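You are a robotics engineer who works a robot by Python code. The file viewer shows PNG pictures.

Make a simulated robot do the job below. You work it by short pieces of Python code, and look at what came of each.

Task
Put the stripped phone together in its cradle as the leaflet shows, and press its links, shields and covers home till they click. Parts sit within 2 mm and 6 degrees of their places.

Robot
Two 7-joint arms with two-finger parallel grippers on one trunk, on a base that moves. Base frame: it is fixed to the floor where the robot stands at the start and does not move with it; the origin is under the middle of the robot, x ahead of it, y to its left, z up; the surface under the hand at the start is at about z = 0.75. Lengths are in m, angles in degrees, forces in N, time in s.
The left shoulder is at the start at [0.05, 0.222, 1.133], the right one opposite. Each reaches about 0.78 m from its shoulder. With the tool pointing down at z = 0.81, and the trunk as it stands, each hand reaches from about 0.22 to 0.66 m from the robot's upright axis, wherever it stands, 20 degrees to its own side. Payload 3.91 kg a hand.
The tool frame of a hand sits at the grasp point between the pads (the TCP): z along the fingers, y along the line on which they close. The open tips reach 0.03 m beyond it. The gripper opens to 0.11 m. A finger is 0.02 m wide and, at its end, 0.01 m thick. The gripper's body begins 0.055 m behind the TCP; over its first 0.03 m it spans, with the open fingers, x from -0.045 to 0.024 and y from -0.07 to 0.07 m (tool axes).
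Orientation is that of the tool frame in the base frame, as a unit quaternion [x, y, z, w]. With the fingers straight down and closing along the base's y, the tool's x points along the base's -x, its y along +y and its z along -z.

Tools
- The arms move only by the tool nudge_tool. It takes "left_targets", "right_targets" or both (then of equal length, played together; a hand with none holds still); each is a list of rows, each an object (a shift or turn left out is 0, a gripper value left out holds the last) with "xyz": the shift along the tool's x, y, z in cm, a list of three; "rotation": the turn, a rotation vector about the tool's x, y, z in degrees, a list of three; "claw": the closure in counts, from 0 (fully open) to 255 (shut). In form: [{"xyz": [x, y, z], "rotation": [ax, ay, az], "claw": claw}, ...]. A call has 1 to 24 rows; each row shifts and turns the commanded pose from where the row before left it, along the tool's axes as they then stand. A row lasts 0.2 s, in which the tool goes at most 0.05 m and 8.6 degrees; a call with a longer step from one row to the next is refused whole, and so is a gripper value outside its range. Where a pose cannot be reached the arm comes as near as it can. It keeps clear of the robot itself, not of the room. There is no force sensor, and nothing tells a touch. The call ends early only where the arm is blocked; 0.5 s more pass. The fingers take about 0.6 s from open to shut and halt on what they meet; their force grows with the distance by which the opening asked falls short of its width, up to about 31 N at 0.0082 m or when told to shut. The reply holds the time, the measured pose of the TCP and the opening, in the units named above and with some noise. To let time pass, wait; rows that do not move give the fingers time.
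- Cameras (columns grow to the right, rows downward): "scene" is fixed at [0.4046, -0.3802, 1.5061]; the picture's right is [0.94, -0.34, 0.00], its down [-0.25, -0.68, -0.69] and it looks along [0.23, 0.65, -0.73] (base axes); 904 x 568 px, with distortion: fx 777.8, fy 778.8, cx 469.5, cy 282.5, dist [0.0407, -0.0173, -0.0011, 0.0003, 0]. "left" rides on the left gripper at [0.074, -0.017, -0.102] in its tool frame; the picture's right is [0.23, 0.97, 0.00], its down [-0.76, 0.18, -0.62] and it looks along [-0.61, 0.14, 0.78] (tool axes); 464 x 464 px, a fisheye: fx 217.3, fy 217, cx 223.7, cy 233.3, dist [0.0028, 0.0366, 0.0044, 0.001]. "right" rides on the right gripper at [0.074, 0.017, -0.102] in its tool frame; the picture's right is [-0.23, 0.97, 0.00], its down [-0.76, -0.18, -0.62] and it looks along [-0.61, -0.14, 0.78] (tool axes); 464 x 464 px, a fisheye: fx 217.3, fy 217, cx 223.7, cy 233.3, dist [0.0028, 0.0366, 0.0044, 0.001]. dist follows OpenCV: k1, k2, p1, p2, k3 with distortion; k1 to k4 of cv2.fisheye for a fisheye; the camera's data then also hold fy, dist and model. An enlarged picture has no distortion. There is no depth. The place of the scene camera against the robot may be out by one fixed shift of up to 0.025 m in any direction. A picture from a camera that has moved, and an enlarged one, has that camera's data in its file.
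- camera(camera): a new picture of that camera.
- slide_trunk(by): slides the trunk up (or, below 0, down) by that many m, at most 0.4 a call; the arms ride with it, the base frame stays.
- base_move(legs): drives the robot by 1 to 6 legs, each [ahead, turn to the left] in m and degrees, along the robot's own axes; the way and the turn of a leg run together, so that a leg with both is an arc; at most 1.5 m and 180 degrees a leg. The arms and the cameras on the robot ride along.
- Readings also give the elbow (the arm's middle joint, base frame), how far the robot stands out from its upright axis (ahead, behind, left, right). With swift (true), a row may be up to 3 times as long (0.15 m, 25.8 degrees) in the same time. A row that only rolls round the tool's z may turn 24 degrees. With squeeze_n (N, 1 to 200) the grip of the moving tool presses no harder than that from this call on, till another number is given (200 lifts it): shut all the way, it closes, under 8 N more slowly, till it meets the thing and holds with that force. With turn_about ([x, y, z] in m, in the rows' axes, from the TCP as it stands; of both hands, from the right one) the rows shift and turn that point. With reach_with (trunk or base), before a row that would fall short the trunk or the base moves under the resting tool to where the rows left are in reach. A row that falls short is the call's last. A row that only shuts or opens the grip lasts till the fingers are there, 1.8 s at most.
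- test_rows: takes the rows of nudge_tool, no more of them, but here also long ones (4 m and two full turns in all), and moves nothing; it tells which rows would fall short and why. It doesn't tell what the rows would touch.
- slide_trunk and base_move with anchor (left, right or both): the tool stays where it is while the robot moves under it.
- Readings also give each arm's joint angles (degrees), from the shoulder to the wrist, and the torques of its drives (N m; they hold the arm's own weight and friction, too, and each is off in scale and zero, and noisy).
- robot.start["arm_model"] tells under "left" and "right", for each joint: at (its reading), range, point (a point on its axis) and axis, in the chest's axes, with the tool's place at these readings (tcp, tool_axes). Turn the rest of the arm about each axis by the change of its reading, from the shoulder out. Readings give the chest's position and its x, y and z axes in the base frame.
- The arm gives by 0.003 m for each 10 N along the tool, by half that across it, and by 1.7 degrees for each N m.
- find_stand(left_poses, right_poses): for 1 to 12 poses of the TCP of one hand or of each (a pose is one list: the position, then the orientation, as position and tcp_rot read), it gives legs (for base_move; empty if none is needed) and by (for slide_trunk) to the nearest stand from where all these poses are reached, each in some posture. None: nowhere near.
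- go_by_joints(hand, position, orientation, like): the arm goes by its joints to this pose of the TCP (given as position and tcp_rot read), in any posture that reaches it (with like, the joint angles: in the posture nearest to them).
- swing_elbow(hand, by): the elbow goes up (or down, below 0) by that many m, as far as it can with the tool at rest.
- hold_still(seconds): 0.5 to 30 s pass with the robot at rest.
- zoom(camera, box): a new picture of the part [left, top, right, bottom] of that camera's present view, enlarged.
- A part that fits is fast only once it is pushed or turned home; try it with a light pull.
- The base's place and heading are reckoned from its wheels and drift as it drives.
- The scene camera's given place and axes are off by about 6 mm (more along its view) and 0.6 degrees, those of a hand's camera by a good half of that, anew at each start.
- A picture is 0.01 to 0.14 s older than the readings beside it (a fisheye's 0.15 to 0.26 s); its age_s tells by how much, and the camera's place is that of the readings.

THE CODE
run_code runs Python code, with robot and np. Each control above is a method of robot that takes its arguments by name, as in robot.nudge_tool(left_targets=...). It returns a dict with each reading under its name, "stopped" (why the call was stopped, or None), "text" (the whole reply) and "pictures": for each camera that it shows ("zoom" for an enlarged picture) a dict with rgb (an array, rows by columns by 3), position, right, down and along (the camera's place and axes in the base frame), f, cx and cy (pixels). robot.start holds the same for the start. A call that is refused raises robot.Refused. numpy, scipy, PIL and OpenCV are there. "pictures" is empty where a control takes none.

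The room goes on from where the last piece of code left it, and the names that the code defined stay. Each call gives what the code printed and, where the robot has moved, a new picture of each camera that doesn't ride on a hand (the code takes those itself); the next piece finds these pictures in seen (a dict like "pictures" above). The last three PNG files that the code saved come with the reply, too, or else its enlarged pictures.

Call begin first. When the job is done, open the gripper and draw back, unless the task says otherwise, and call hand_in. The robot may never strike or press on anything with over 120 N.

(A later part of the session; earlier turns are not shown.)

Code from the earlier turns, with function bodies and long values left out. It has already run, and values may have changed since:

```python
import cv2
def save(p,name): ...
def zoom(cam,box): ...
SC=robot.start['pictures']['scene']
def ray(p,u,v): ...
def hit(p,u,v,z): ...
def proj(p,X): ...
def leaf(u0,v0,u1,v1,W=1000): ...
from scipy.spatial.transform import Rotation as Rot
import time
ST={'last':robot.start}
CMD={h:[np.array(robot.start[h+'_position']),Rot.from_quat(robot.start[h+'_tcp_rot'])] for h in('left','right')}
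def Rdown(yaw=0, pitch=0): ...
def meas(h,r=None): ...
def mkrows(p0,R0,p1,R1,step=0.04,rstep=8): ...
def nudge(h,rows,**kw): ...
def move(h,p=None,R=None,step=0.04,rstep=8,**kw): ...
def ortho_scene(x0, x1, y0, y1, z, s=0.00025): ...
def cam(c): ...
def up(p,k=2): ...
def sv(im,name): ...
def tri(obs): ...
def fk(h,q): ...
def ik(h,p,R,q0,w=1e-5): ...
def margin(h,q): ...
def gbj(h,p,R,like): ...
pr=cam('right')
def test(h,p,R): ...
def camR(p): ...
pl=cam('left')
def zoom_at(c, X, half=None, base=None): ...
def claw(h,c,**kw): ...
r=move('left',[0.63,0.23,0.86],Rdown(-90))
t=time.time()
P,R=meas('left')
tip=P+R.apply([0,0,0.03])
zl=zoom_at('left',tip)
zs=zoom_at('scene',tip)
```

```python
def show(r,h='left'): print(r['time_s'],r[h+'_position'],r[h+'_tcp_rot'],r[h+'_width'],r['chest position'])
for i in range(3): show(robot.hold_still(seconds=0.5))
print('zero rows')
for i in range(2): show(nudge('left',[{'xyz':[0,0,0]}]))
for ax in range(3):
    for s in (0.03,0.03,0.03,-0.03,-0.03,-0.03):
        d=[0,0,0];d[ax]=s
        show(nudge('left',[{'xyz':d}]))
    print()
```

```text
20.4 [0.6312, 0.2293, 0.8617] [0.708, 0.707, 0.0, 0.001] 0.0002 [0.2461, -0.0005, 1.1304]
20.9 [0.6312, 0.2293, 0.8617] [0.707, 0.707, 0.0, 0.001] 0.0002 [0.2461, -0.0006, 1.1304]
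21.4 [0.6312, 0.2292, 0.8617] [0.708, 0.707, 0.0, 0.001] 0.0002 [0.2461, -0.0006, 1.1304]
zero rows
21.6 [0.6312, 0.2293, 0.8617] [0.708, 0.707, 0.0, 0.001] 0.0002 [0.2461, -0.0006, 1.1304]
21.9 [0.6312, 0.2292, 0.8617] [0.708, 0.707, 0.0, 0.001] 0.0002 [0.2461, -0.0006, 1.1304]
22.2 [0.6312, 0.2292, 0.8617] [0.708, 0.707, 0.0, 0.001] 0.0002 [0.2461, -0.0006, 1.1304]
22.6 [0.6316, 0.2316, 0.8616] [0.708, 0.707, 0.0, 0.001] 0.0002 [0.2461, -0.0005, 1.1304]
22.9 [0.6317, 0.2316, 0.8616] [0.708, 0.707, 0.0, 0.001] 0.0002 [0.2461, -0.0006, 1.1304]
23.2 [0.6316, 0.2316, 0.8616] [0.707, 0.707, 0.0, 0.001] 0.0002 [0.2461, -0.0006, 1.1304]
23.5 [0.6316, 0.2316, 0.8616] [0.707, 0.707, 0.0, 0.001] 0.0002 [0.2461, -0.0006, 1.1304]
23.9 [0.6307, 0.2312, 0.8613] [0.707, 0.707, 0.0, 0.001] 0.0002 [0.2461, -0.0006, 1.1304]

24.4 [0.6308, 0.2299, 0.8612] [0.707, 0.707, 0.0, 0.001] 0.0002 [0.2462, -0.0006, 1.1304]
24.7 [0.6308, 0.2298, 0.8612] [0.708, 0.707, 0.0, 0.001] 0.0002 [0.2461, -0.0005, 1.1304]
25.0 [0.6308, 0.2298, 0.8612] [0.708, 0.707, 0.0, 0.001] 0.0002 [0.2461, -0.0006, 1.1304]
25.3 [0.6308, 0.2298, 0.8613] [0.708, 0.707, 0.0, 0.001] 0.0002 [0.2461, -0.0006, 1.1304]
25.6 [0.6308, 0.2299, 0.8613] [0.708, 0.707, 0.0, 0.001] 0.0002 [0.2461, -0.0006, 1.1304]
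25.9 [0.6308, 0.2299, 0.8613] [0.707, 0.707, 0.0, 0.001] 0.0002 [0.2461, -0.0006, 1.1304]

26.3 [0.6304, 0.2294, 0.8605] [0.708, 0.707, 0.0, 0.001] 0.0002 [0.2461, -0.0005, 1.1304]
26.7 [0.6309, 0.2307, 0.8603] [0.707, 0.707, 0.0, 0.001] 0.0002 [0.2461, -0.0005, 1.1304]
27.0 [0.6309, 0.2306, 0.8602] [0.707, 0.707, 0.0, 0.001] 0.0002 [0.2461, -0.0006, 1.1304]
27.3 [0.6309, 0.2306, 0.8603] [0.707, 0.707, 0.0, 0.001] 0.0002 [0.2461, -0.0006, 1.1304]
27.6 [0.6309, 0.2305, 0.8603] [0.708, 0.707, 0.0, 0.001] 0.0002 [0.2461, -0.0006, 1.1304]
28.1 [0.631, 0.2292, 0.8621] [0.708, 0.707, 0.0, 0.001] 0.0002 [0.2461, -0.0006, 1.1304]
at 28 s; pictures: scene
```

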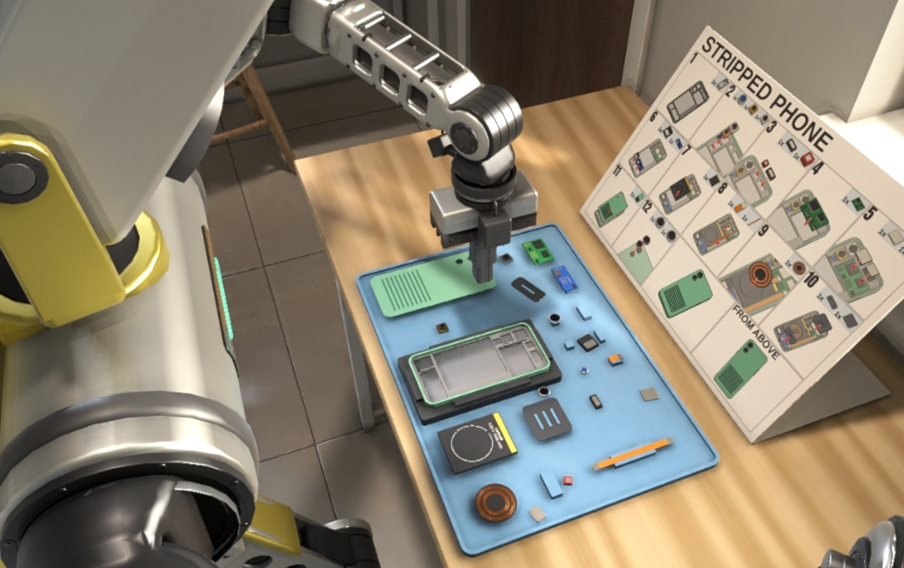

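```python
def show(r,h='left'): print(r['time_s'],((np.array(r[h+'_position'])-CMD[h][0])*1000).round(1),(np.array(r[h+'_position'])*1000).round(1),r[h+'_tcp_rot'],r[h+'_joint angles'],r['chest position'])
P0=CMD['left'][0].copy()
for ax in range(3):
    for k in range(1,9):
        d=np.zeros(3);d[ax]=0.0005*k*(-1 if ax==2 else 1)
        show(move('left',P0+d))
    show(move('left',P0)); print()
```

```text
28.4 [ 0.5 -0.8  2.2] [631.  229.2 862.2] [0.708, 0.707, 0.0, 0.001] [86.0, 57.8, -101.3, 116.3, 81.5, -77.7, -30.2] [0.2461, -0.0006, 1.1304]
29.0 [ 0.4 -0.8  2. ] [631.4 229.2 862. ] [0.707, 0.707, 0.0, 0.001] [86.0, 57.6, -101.3, 115.9, 81.6, -77.8, -30.3] [0.2461, -0.0006, 1.1304]
29.2 [ 0.  -0.9  2. ] [631.5 229.1 862. ] [0.707, 0.707, 0.0, 0.001] [86.0, 57.6, -101.2, 115.9, 81.6, -77.8, -30.3] [0.2461, -0.0006, 1.1304]
29.5 [-0.6 -1.   1.9] [631.4 229.  861.9] [0.708, 0.707, 0.0, 0.001] [86.0, 57.6, -101.3, 115.9, 81.6, -77.8, -30.3] [0.2461, -0.0006, 1.1304]
29.9 [ 0.8 -0.2  1.5] [633.3 229.8 861.5] [0.708, 0.707, 0.0, 0.001] [86.0, 57.5, -101.2, 115.6, 81.7, -77.8, -30.6] [0.2462, -0.0005, 1.1304]
30.2 [ 0.3 -0.3  1.5] [633.3 229.7 861.5] [0.708, 0.707, 0.0, 0.001] [86.0, 57.5, -101.2, 115.6, 81.7, -77.8, -30.6] [0.2461, -0.0006, 1.1304]
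30.6 [ 0.7 -0.6 -0.1] [634.2 229.4 859.9] [0.708, 0.707, 0.0, 0.001] [86.0, 57.4, -101.2, 115.4, 81.7, -77.8, -30.6] [0.2462, -0.0006, 1.1304]
30.9 [ 0.3 -0.6 -0.1] [634.3 229.4 859.9] [0.708, 0.707, 0.0, 0.001] [86.0, 57.3, -101.2, 115.4, 81.7, -77.8, -30.6] [0.2461, -0.0005, 1.1304]
31.4 [ 1.5 -0.2 -0.5] [631.5 229.8 859.5] [0.707, 0.707, 0.0, 0.001] [85.9, 57.8, -101.2, 116.2, 81.5, -77.8, -30.2] [0.246, -0.0005, 1.1304]

31.7 [ 1.6 -0.6 -0.6] [631.6 229.9 859.4] [0.707, 0.707, 0.0, 0.001] [85.9, 57.8, -101.2, 116.2, 81.5, -77.8, -30.2] [0.2461, -0.0006, 1.1304]
32.4 [ 0.1 -1.8  1. ] [630.1 229.2 861. ] [0.708, 0.707, 0.0, 0.001] [85.9, 57.9, -101.2, 116.3, 81.5, -77.8, -30.3] [0.2461, -0.0005, 1.1304]
32.8 [ 1.5 -0.3  2.3] [631.5 231.2 862.3] [0.708, 0.707, 0.0, 0.001] [85.9, 58.0, -101.2, 116.1, 81.5, -77.8, -30.5] [0.2462, -0.0005, 1.1304]
33.1 [ 1.5 -0.8  2.3] [631.5 231.2 862.3] [0.708, 0.707, 0.0, 0.001] [85.9, 58.0, -101.2, 116.1, 81.5, -77.8, -30.5] [0.2461, -0.0006, 1.1304]
33.4 [ 1.5 -1.2  2.3] [631.5 231.3 862.3] [0.707, 0.707, 0.0, 0.001] [85.9, 58.0, -101.2, 116.1, 81.5, -77.8, -30.5] [0.2461, -0.0006, 1.1304]
33.8 [0.1 0.7 2. ] [630.1 233.7 862. ] [0.708, 0.707, 0.0, 0.001] [85.9, 58.3, -101.2, 116.3, 81.5, -77.8, -30.7] [0.2461, -0.0005, 1.1304]
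34.1 [0.1 0.1 1.9] [630.1 233.6 861.9] [0.708, 0.707, 0.0, 0.001] [85.9, 58.3, -101.2, 116.3, 81.5, -77.8, -30.7] [0.2462, -0.0006, 1.1304]
34.5 [0.9 1.1 2.5] [630.9 235.1 862.5] [0.708, 0.707, 0.0, 0.001] [85.9, 58.4, -101.2, 116.2, 81.5, -77.8, -30.9] [0.2461, -0.0005, 1.1304]
35.0 [0.8 0.2 1.8] [630.8 230.2 861.8] [0.707, 0.707, 0.0, 0.001] [85.8, 57.9, -101.1, 116.2, 81.5, -77.8, -30.3] [0.2462, -0.0006, 1.1304]

35.5 [ 0.6 -0.1  0.8] [630.6 229.9 860.3] [0.707, 0.707, 0.0, 0.001] [85.7, 57.8, -101.1, 116.3, 81.3, -77.8, -30.1] [0.2462, -0.0006, 1.1304]
35.8 [ 0.4 -0.2  1.3] [630.4 229.8 860.3] [0.708, 0.707, 0.0, 0.001] [85.7, 57.8, -101.1, 116.3, 81.3, -77.7, -30.1] [0.2461, -0.0006, 1.1304]
36.4 [0.1 0.  0.5] [630.1 230.  859. ] [0.707, 0.707, 0.0, 0.001] [85.6, 57.7, -101.2, 116.2, 81.2, -77.6, -30.1] [0.2462, -0.0005, 1.1304]
36.7 [0.1 0.  0.9] [630.1 230.  858.9] [0.707, 0.707, 0.0, 0.001] [85.5, 57.7, -101.2, 116.2, 81.2, -77.6, -30.1] [0.2461, -0.0006, 1.1304]
37.2 [-0.4 -1.1  1.3] [629.6 228.9 858.8] [0.707, 0.707, 0.0, 0.001] [85.4, 57.7, -101.2, 116.2, 81.1, -77.5, -30.1] [0.2462, -0.0005, 1.1304]
37.5 [-0.4 -1.2  1.7] [629.6 228.8 858.7] [0.707, 0.707, 0.0, 0.001] [85.4, 57.7, -101.2, 116.1, 81.0, -77.5, -30.1] [0.2461, -0.0006, 1.1304]
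37.8 [-0.5 -1.2  2.2] [629.5 228.8 858.7] [0.708, 0.707, 0.0, 0.001] [85.4, 57.7, -101.2, 116.2, 81.0, -77.5, -30.1] [0.2461, -0.0006, 1.1304]
38.2 [0.5 0.2 1.1] [630.5 230.2 857.1] [0.707, 0.707, 0.0, 0.001] [85.3, 57.7, -101.3, 116.1, 80.9, -77.4, -30.1] [0.2462, -0.0005, 1.1304]
38.8 [ 0.8 -0.5  1.7] [630.8 229.5 861.7] [0.707, 0.707, 0.0, 0.001] [85.7, 57.7, -100.9, 116.1, 81.4, -77.9, -30.2] [0.2462, -0.0006, 1.1304]
at 39 s; pictures: scene
```

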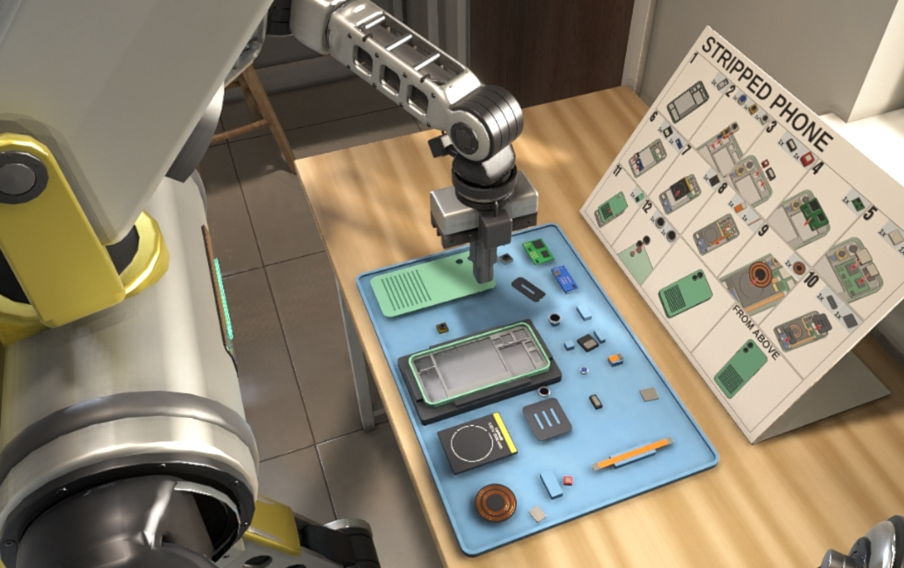

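```python
for by in [-0.0005]*4+[-0.001]*3+[-0.003,-0.005,0.001,0.001,0.003,0.008]:
    try:
        r=robot.slide_trunk(by=by); print(by,end=' '); show(r)
    except robot.Refused as e: print(by,e)
show(robot.hold_still(seconds=1))
show(nudge('left',[{'xyz':[0,0,0]}]))
```

```text
-0.0005 39.3 [ 0.9 -0.4  1.7] [630.9 229.6 861.7] [0.707, 0.707, 0.0, 0.001] [85.7, 57.6, -100.9, 116.1, 81.4, -77.9, -30.2] [0.2461, -0.0006, 1.1304]
-0.0005 39.8 [-0.1 -0.2 -1.2] [629.9 229.8 858.8] [0.708, 0.707, 0.0, 0.001] [85.6, 57.8, -101.0, 116.3, 81.2, -77.8, -30.1] [0.2461, -0.0005, 1.1304]
-0.0005 40.3 [-0.1 -0.1 -1.3] [629.9 229.9 858.7] [0.708, 0.707, 0.0, 0.001] [85.6, 57.8, -101.0, 116.3, 81.2, -77.8, -30.1] [0.2461, -0.0006, 1.1304]
-0.0005 40.8 [-0.9  0.2 -1.2] [629.1 230.2 858.8] [0.707, 0.707, 0.0, 0.001] [85.4, 57.8, -101.1, 116.2, 81.1, -77.7, -30.1] [0.2462, -0.0006, 1.1304]
-0.001 41.6 [ 1.2 -1.6 -1.5] [631.2 228.4 858.5] [0.708, 0.707, 0.0, 0.001] [85.4, 57.6, -101.0, 116.0, 81.2, -77.7, -30.2] [0.2461, 0.0013, 1.1299]
-0.001 42.2 [-0.6 -0.9 -1.7] [629.4 229.1 858.3] [0.708, 0.707, 0.0, 0.001] [85.3, 57.7, -101.1, 116.2, 81.0, -77.6, -30.1] [0.2461, 0.0014, 1.1299]
-0.001 42.9 [ 0.5 -0.9 -3.9] [630.5 229.1 856.1] [0.708, 0.707, 0.0, 0.001] [86.3, 57.7, -101.7, 116.3, 81.6, -77.6, -30.1] [0.2463, -0.0003, 1.1269]
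-0.003 43.7 [ 1.3 -0.2 -5.2] [631.3 229.8 854.8] [0.708, 0.707, 0.0, 0.001] [86.2, 57.7, -101.5, 116.3, 81.6, -77.6, -30.1] [0.2444, 0.0005, 1.1227]
-0.005 44.4 [  0.6  -0.6 -10.8] [630.6 229.4 849.2] [0.708, 0.707, 0.0, 0.001] [86.0, 57.8, -101.3, 116.2, 81.5, -77.7, -30.2] [0.246, 0.0007, 1.1191]
0.001 45.0 [  1.8   0.2 -11.2] [631.8 230.2 848.8] [0.707, 0.707, 0.0, 0.001] [86.1, 57.8, -101.2, 116.3, 81.6, -77.8, -30.2] [0.2461, 0.0008, 1.1191]
0.001 45.6 [ 1.  -0.7 -9.3] [631.  229.3 850.7] [0.708, 0.707, 0.0, 0.001] [86.2, 57.8, -101.2, 116.3, 81.7, -78.0, -30.2] [0.2461, 0.0007, 1.1191]
0.003 46.4 [ 1.2  0.7 -8. ] [631.2 230.7 852. ] [0.708, 0.707, 0.0, 0.001] [86.5, 57.7, -102.0, 116.2, 81.7, -77.4, -30.2] [0.2459, 0.0003, 1.123]
0.008 47.2 [0.9 0.4 1. ] [630.9 230.4 861. ] [0.707, 0.707, 0.0, -0.001] [85.9, 57.7, -101.3, 116.2, 81.5, -77.8, -30.2] [0.246, -0.0003, 1.1312]
48.2 [0.8 0.3 1.5] [630.8 230.3 861.5] [0.708, 0.707, 0.0, 0.001] [86.0, 57.7, -101.3, 116.2, 81.5, -77.8, -30.2] [0.2458, -0.0003, 1.1311]
48.4 [0.8 0.3 1.5] [630.8 230.3 861.5] [0.707, 0.707, 0.0, 0.001] [86.0, 57.7, -101.3, 116.2, 81.5, -77.8, -30.2] [0.2458, -0.0003, 1.1311]
at 48 s; pictures: scene
```

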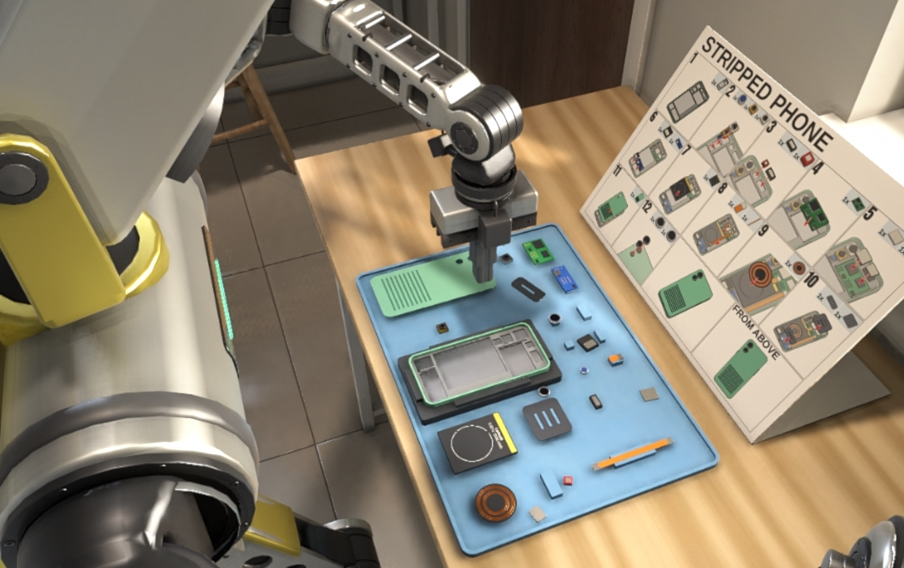

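```python
P0=np.array([0.63,0.23,0.86])
def err(r,h='left'): return ((np.array(r[h+'_position'])-CMD[h][0])*1000).round(1)
for step in (0.02,0.001):
    for i in range(6):
        r=move('left',P0+[0,0,0.01]); a=err(r)
        r=move('left',P0,step=step); b=err(r); t=r['time_s']
        r=robot.hold_still(seconds=0.5)
        print(step,a,b,err(r),r['left_joint angles'],r['chest position'],t)
```

```text
0.02 [ 1.3 -0.5  0.6] [0.3 0.5 1.2] [0.2 0.4 1.4] [85.8, 57.8, -101.0, 116.3, 81.5, -77.9, -30.2] [0.2458, -0.0003, 1.1311] 49.5
0.02 [-0.4 -0.7  1.4] [ 0.8 -0.5  1.4] [ 0.6 -0.7  1.5] [85.5, 57.8, -100.6, 116.3, 81.4, -78.1, -30.2] [0.2458, -0.0003, 1.1311] 51.1
0.02 [ 0.  -0.1  1.2] [-0.1 -0.4  2.1] [-0.3 -0.4  2.1] [85.3, 57.9, -100.3, 116.4, 81.3, -78.3, -30.2] [0.2458, -0.0003, 1.1311] 52.7
0.02 [ 0.7 -1.   2. ] [ 1.3 -0.9  2.3] [ 1.1 -1.   2.3] [85.0, 57.8, -100.1, 116.1, 81.3, -78.3, -30.3] [0.2458, -0.0002, 1.1311] 54.6
0.02 [0.1 0.1 1.2] [0.6 1.1 1.1] [0.4 1.  1.2] [84.8, 57.9, -99.8, 116.2, 81.2, -78.5, -30.3] [0.2458, -0.0003, 1.1311] 56.2
0.02 [-0.3 -0.4  1.7] [ 0.2 -1.7  0. ] [ 0.1 -1.5  0.4] [86.5, 57.7, -101.7, 116.4, 81.7, -77.6, -30.0] [0.2457, 0.0002, 1.1301] 57.8
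0.001 [0.3 0.3 1.3] [-0.2  0.6  0.8] [-0.3  0.5  0.9] [86.3, 57.9, -101.4, 116.3, 81.7, -77.8, -30.3] [0.2457, 0.0002, 1.1301] 61.4
0.001 [1.3 0.8 1.4] [ 2.  -0.2  1.2] [ 2.  -0.3  1.3] [86.0, 57.8, -101.1, 116.2, 81.6, -78.0, -30.3] [0.2457, 0.0002, 1.1301] 64.8
0.001 [ 0.8 -0.5  1.5] [ 0.9 -1.1  2.5] [ 0.8 -1.2  2.5] [85.8, 57.8, -100.7, 116.3, 81.6, -78.2, -30.2] [0.2457, 0.0002, 1.1301] 68.3
0.001 [1.4 0.5 2.2] [ 0.5 -1.4  2.2] [ 0.4 -1.2  2.1] [85.5, 58.0, -100.4, 116.6, 81.5, -78.3, -30.1] [0.2457, 0.0002, 1.1301] 72.3
0.001 [-0.5 -1.2  1.5] [ 0.1 -0.7  1.7] [-0.1 -0.8  1.6] [85.3, 57.8, -100.1, 116.5, 81.4, -78.5, -30.0] [0.2457, 0.0002, 1.1301] 75.9
0.001 [-0.2 -0.6  1.6] [-0.5  0.7  3.1] [-0.6  0.7  3.2] [87.6, 57.6, -103.0, 116.4, 82.1, -77.1, -30.0] [0.2451, 0.0003, 1.1303] 79.3
at 80 s; pictures: scene
```

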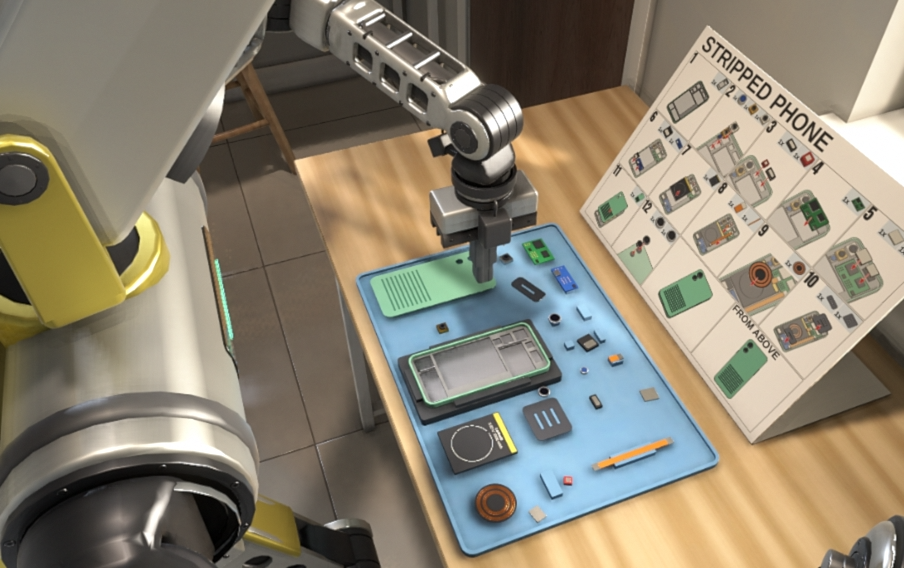

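```python
box=[133,113,209,189]
def gray(p): return cv2.cvtColor(p['rgb'],cv2.COLOR_RGB2GRAY).astype(np.float32)
def subpix(res):
    _,mx,_,(x,y)=cv2.minMaxLoc(res)
    dx=dy=0
    if 0<x<res.shape[1]-1: a,b,c=res[y,x-1:x+2]; dx=0.5*(a-c)/(a-2*b+c)
    if 0<y<res.shape[0]-1: a,b,c=res[y-1:y+2,x]; dy=0.5*(a-c)/(a-2*b+c)
    return x+dx,y+dy,mx
z0=zoom('left',box); T=gray(z0)[170:294,170:294]
sv(up(z0),'a.png')
Xg0=hit(z0,232,232,0.76); print(Xg0)
def true_shift(z):
    x,y,m=subpix(cv2.matchTemplate(gray(z),T,cv2.TM_CCOEFF_NORMED))
    return (Xg0-hit(z0,x+62,y+62,0.76))[:2]*1000
m0=np.array(robot.hold_still(seconds=0.5)['left_position'])
for k in range(1,11):
    r=move('left',P0+[0.0003*k,0,0]); r=robot.hold_still(seconds=0.5)
    z=zoom('left',box)
    print(round(0.3*k,1),'read',((np.array(r['left_position'])-m0)*1000).round(1),'cam',((z['position']-z0['position'])*1000).round(1),'true',true_shift(z).round(2))
for k in range(5):
    move('left',P0+[0,0,0.01]);r=move('left',P0); r=robot.hold_still(seconds=0.5)
    z=zoom('left',box)
    print('read',((np.array(r['left_position'])-m0)*1000).round(1),'cam',((z['position']-z0['position'])*1000).round(1),'true',true_shift(z).round(2))
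```

```text
[0.574  0.2376 0.76  ]
0.3 read [0.  0.1 0. ] cam [-0.1  0.1  0.1] true [0.02 0.06]
0.6 read [0.  0.1 0. ] cam [-0.1  0.   0.1] true [0.02 0.04]
0.9 read [0. 0. 0.] cam [-0.1  0.   0.1] true [0.01 0.03]
1.2 read [ 3.1 -1.1 -0.3] cam [-0.4 -0.3  0.9] true [ 0.93 -0.33]
1.5 read [ 3.1 -1.1 -0.3] cam [-0.4 -0.2  0.9] true [ 0.92 -0.31]
1.8 read [ 3.1 -1.1 -0.3] cam [-0.4 -0.2  0.9] true [ 0.92 -0.3 ]
2.1 read [ 4.   0.2 -1.4] cam [1.4 0.5 1.1] true [2.23 0.31]
2.4 read [ 3.9  0.2 -1.4] cam [1.4 0.5 1.1] true [2.16 0.27]
2.7 read [ 3.9  0.2 -1.4] cam [1.4 0.5 1.1] true [2.17 0.3 ]
3.0 read [ 3.6 -1.1  0.2] cam [ 2.3 -1.   0.5] true [ 3.08 -0.06]
read [ 1.  -0.9 -1.1] cam [-1.4 -1.3  0.4] true [-0.16  0.02]
read [ 0.7 -1.4 -0.5] cam [-1.4 -1.2  0.6] true [-0.12  0.15]
read [ 1.1 -1.1 -0.5] cam [-1.4 -1.2  0.7] true [-0.17  0.08]
read [ 1.2 -1.9 -0.7] cam [-1.5 -0.3  0.9] true [-0.55 -1.02]
read [ 0.9 -2.2 -1.6] cam [-1.3  0.1  0.5] true [-0.26 -0.43]
at 97 s; pictures: scene, a.png
```

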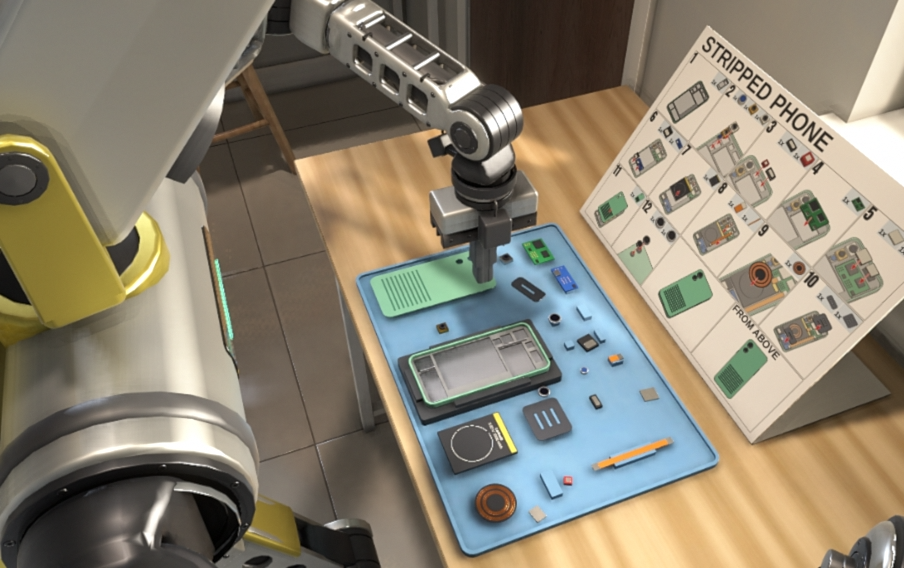

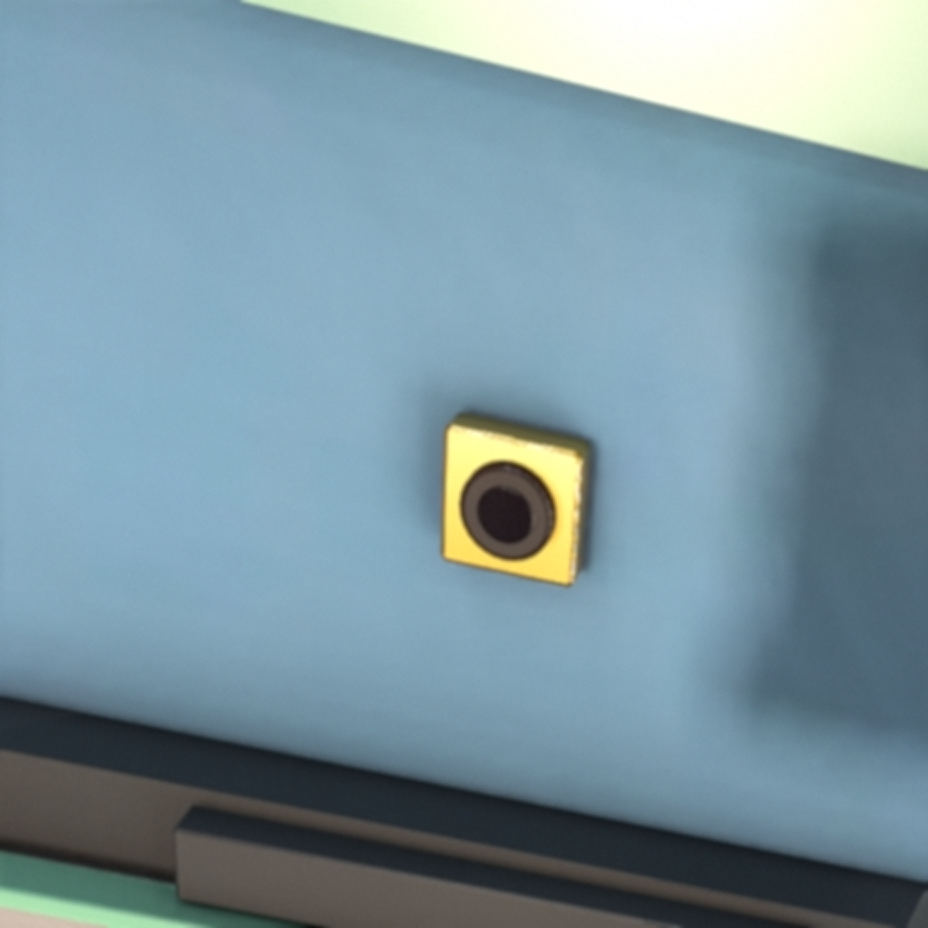

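```python
LOG=[]
def settle(t=0.5):
    r=robot.hold_still(seconds=t); ST['last']=r
    LOG.append((CMD['left'][0].copy(),CMD['left'][1],)+meas('left'))
    return r
def snap(box,c='left'):
    z=zoom(c,box); z['cmd']=(CMD[c][0].copy(),CMD[c][1]) if c!='scene' else None; z['cam']=c
    return z
t=time.time()
move('left',[0.62,0.38,0.95]); settle()
SREF=[]
for b in [(360,240),(480,215),(385,315),(510,290),(430,385),(560,365),(450,460),(570,420)]:
    SREF.append(snap([b[0],b[1],b[0]+150,b[1]+94],'scene'))
print(time.time()-t)
CAL=[]
boxes=[[60,70,200,210],[170,60,310,200],[280,100,420,240]]
def tilt(R,ax,deg): return Rot.from_euler(ax,deg,degrees=True)*R
poses=[([0.72,0.20,0.86],Rdown(-90)),([0.66,0.10,0.86],Rdown(-90)),([0.60,-0.02,0.86],Rdown(-90)),([0.72,0.0,0.86],Rdown(-90)),
       ([0.72,0.15,0.86],Rdown(0)),([0.68,0.04,0.86],Rdown(0))]
for P,R in poses:
    move('left',P,R); settle()
    CAL.append([snap(b) for b in boxes])
print(time.time()-t)
sv(np.vstack([np.hstack([z['rgb'] for z in c]) for c in CAL[:3]]),'a.png')
sv(np.vstack([np.hstack([z['rgb'] for z in c]) for c in CAL[3:]]),'b.png')
```

```text
35.22968935966492
111.1363353729248
at 111 s; pictures: scene, a.png, b.png
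```

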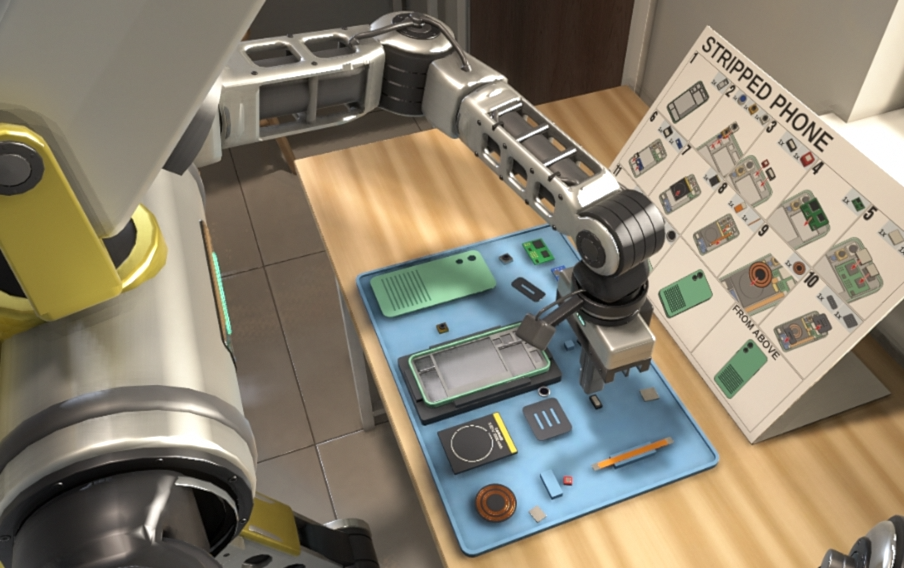

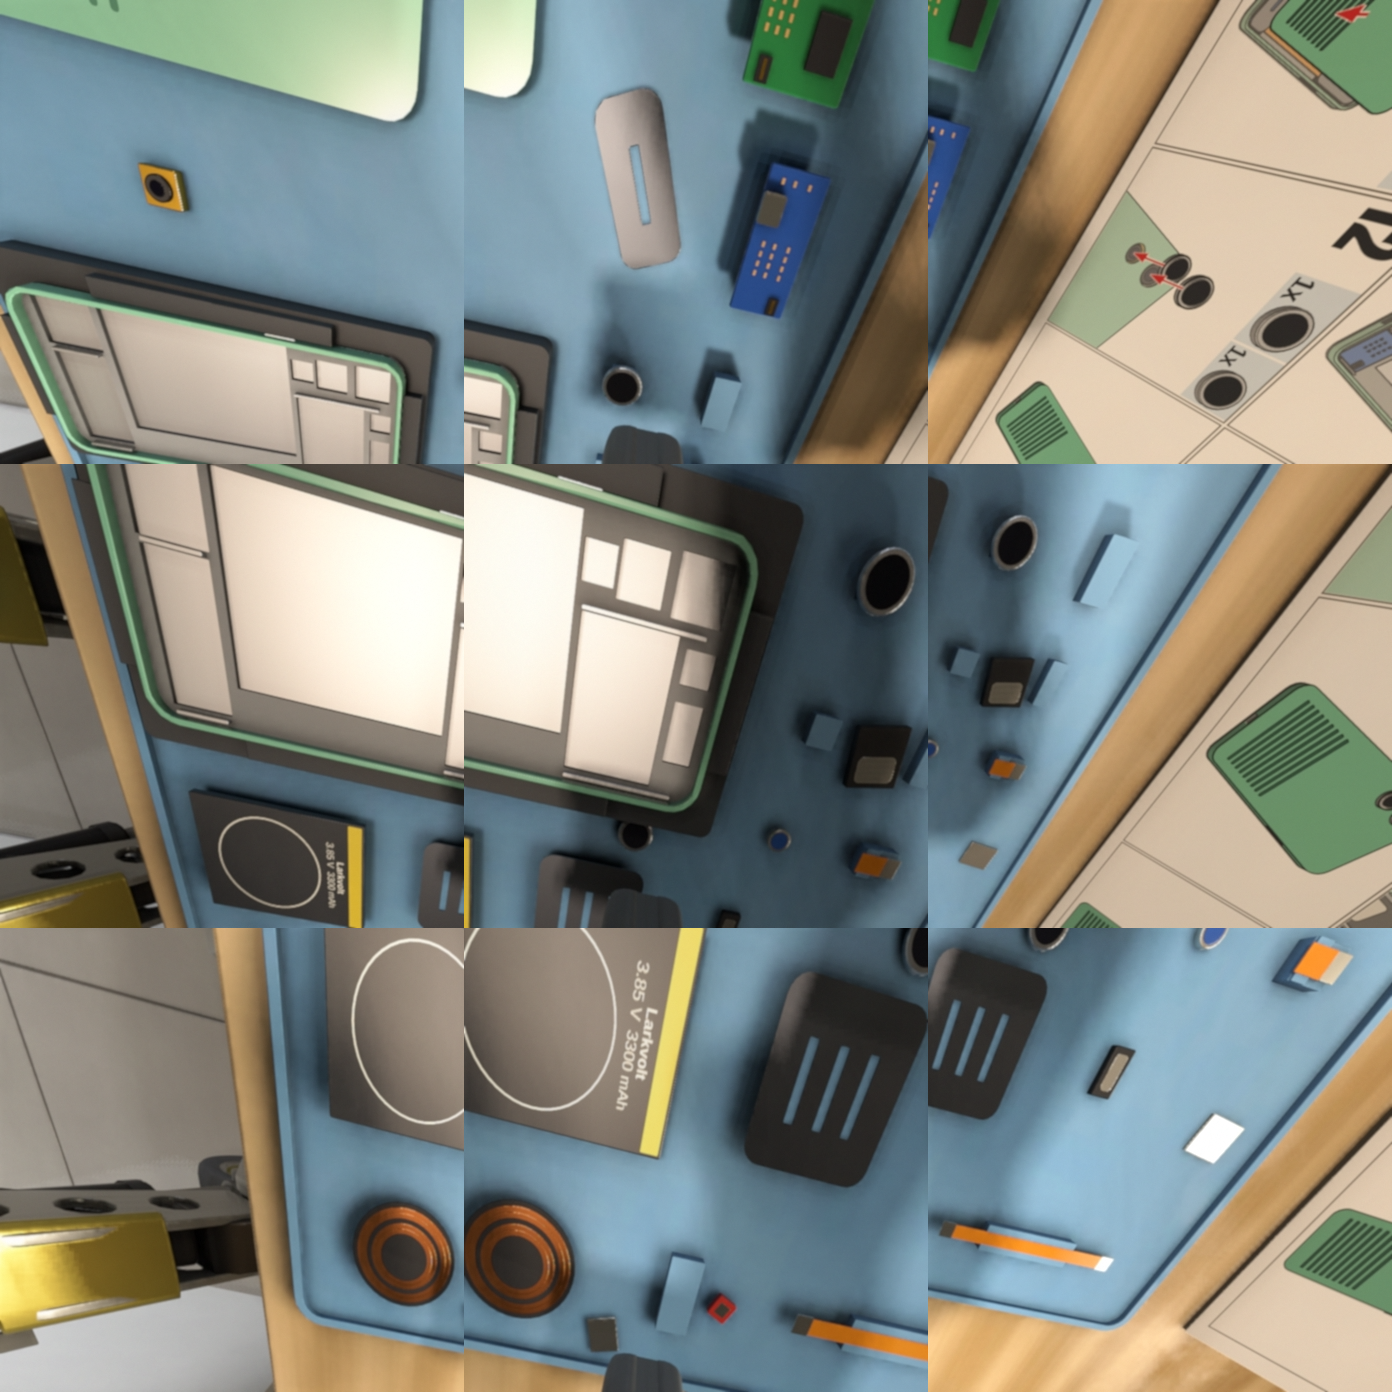

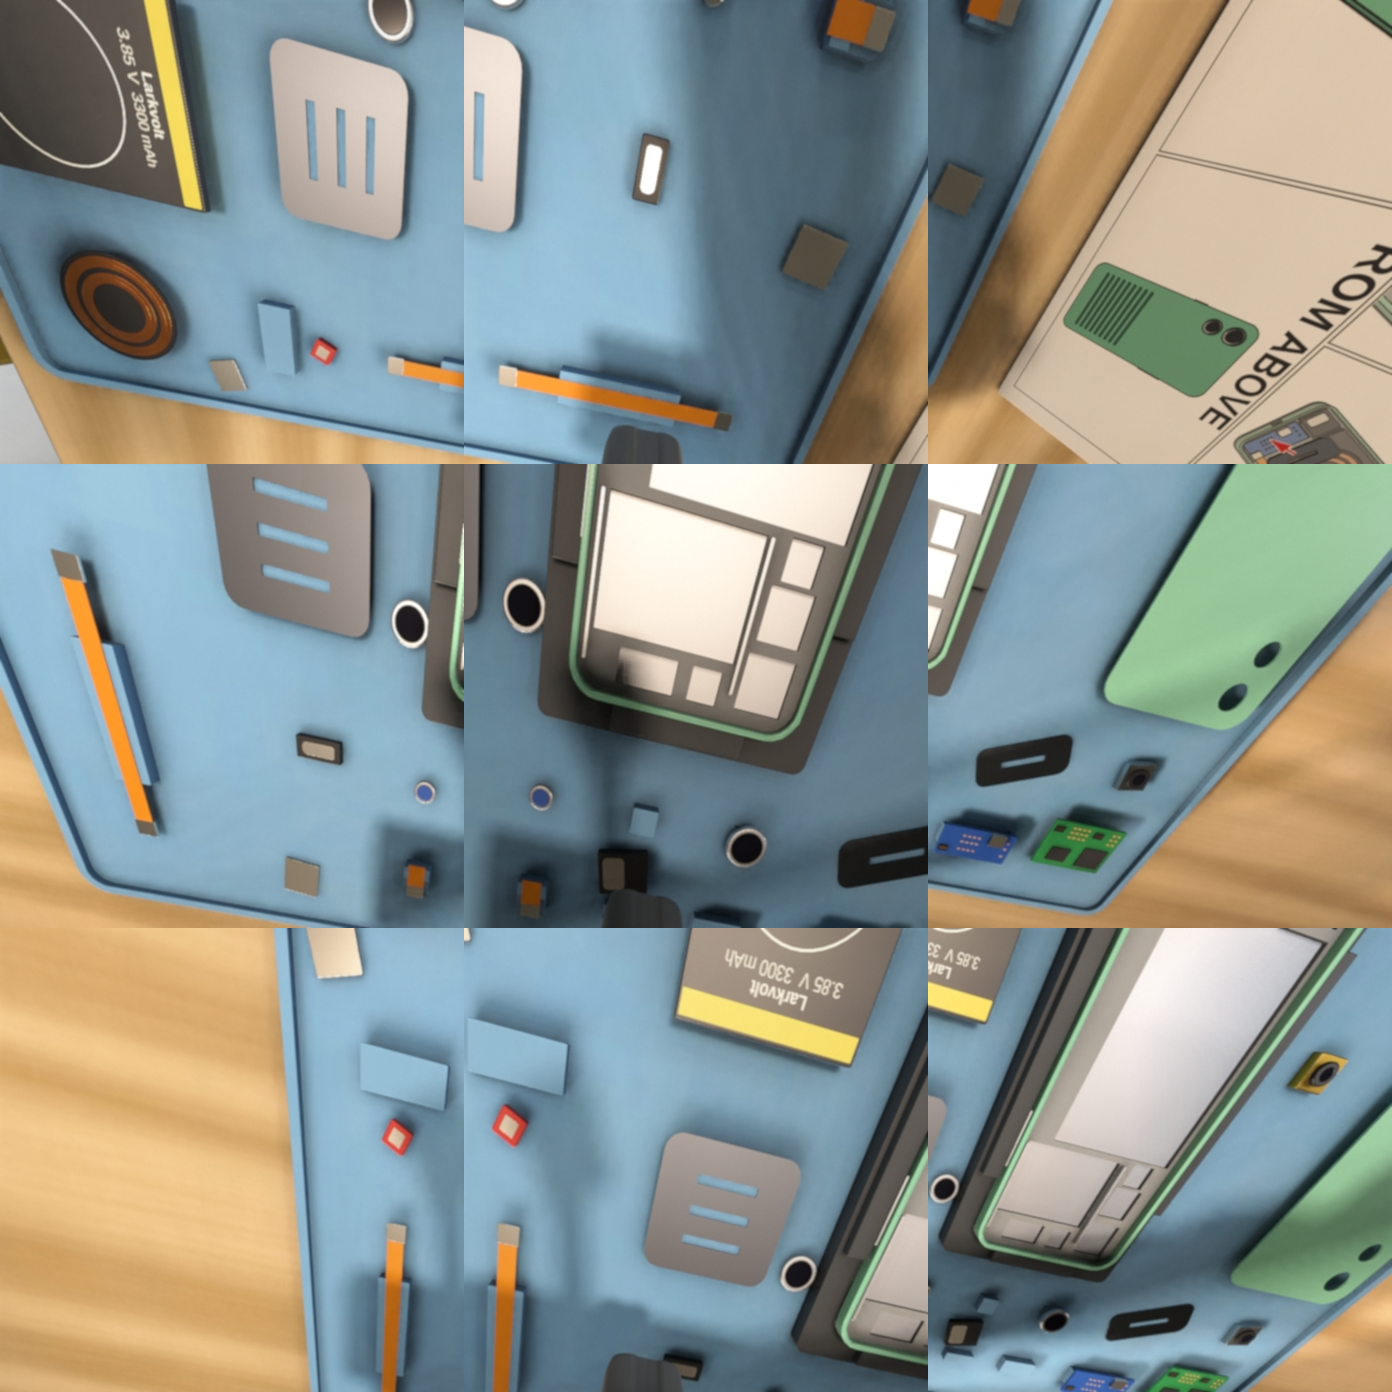

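```python
poses=[([0.74,0.28,0.86],Rdown(0)),([0.66,0.26,0.87],Rdown(70)),([0.66,0.17,0.88],tilt(Rdown(0),'y',-22)),([0.70,0.15,0.87],tilt(Rdown(-45),'x',20)),
       ([0.66,0.17,0.87],tilt(Rdown(-90),'x',-20)),([0.64,0.14,0.87],Rdown(-170)),([0.63,0.22,0.86],Rdown(-90))]
for P,R in poses:
    tx=test('left',P,R)
    if 'every row' not in tx: print(P,tx); continue
    move('left',P,R); r=settle(); print(r['left_joint angles'],r['chest position'])
    CAL.append([snap(b) for b in boxes])
sv(np.vstack([np.hstack([z['rgb'] for z in c]) for c in CAL[6:10]]),'a.png')
sv(np.vstack([np.hstack([z['rgb'] for z in c]) for c in CAL[10:]]),'b.png')
for l in LOG: print(((l[2]-l[0])*1000).round(1),np.degrees((l[3]*l[1].inv()).as_rotvec()).round(2))
```

```text
[79.6, 49.5, -91.3, 85.9, 83.6, -80.3, 37.2] [0.2464, 0.0002, 1.141]
[78.3, 59.4, -89.0, 109.4, 81.1, -83.4, 120.8] [0.246, 0.0005, 1.1311]
[82.4, 50.8, -97.6, 124.8, 56.4, -77.0, 79.3] [0.2452, 0.0007, 1.1345]
[89.4, 26.0, -104.1, 93.1, 80.7, -94.2, 23.1] [0.2456, 0.0002, 1.13]
[80.3, 55.3, -94.1, 109.2, 92.9, -64.4, -38.7] [0.2464, 0.0003, 1.1338]
[88.0, 40.6, -101.0, 112.0, 83.9, -79.6, -97.8] [0.2448, 0.0003, 1.1305]
[84.6, 56.0, -99.7, 116.6, 80.5, -78.7, -28.1] [0.2471, 0.0002, 1.1317]
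[-0.1 -0.6  1.7] [-0.08 -0.08 -0.08]
[-0.1 -1.6  3. ] [-0.08 -0.08 -0.08]
[-0.5 -0.8  1. ] [ 0.08 -0.08  0.16]
[1.  1.1 2.4] [ 0.08 -0.08  0.16]
[ 0.  -2.1  3.2] [ 0.   -0.16  0.16]
[ 0.  -0.8  1. ] [ 0.11 -0.23  0.  ]
[ 0.1 -2.2  2.3] [ 0.23 -0.11 -0.11]
[1.4 0.1 2.8] [ 0.23 -0.11 -0.11]
[0.3 0.5 1.5] [ 0.1  -0.35  0.05]
[1.2 0.8 3. ] [ 0.13 -0.01 -0.09]
[ 0.1 -0.8  2.6] [ 0.05 -0.32 -0.06]
[-0.3 -0.8  0.3] [ 0.21 -0.25 -0.04]
[ 0.9 -1.   2.2] [ 0.46  0.04 -0.02]
[-0.1 -1.3  2.9] [ 0.16 -0.32 -0.  ]
at 130 s; pictures: scene, a.png, b.png
```

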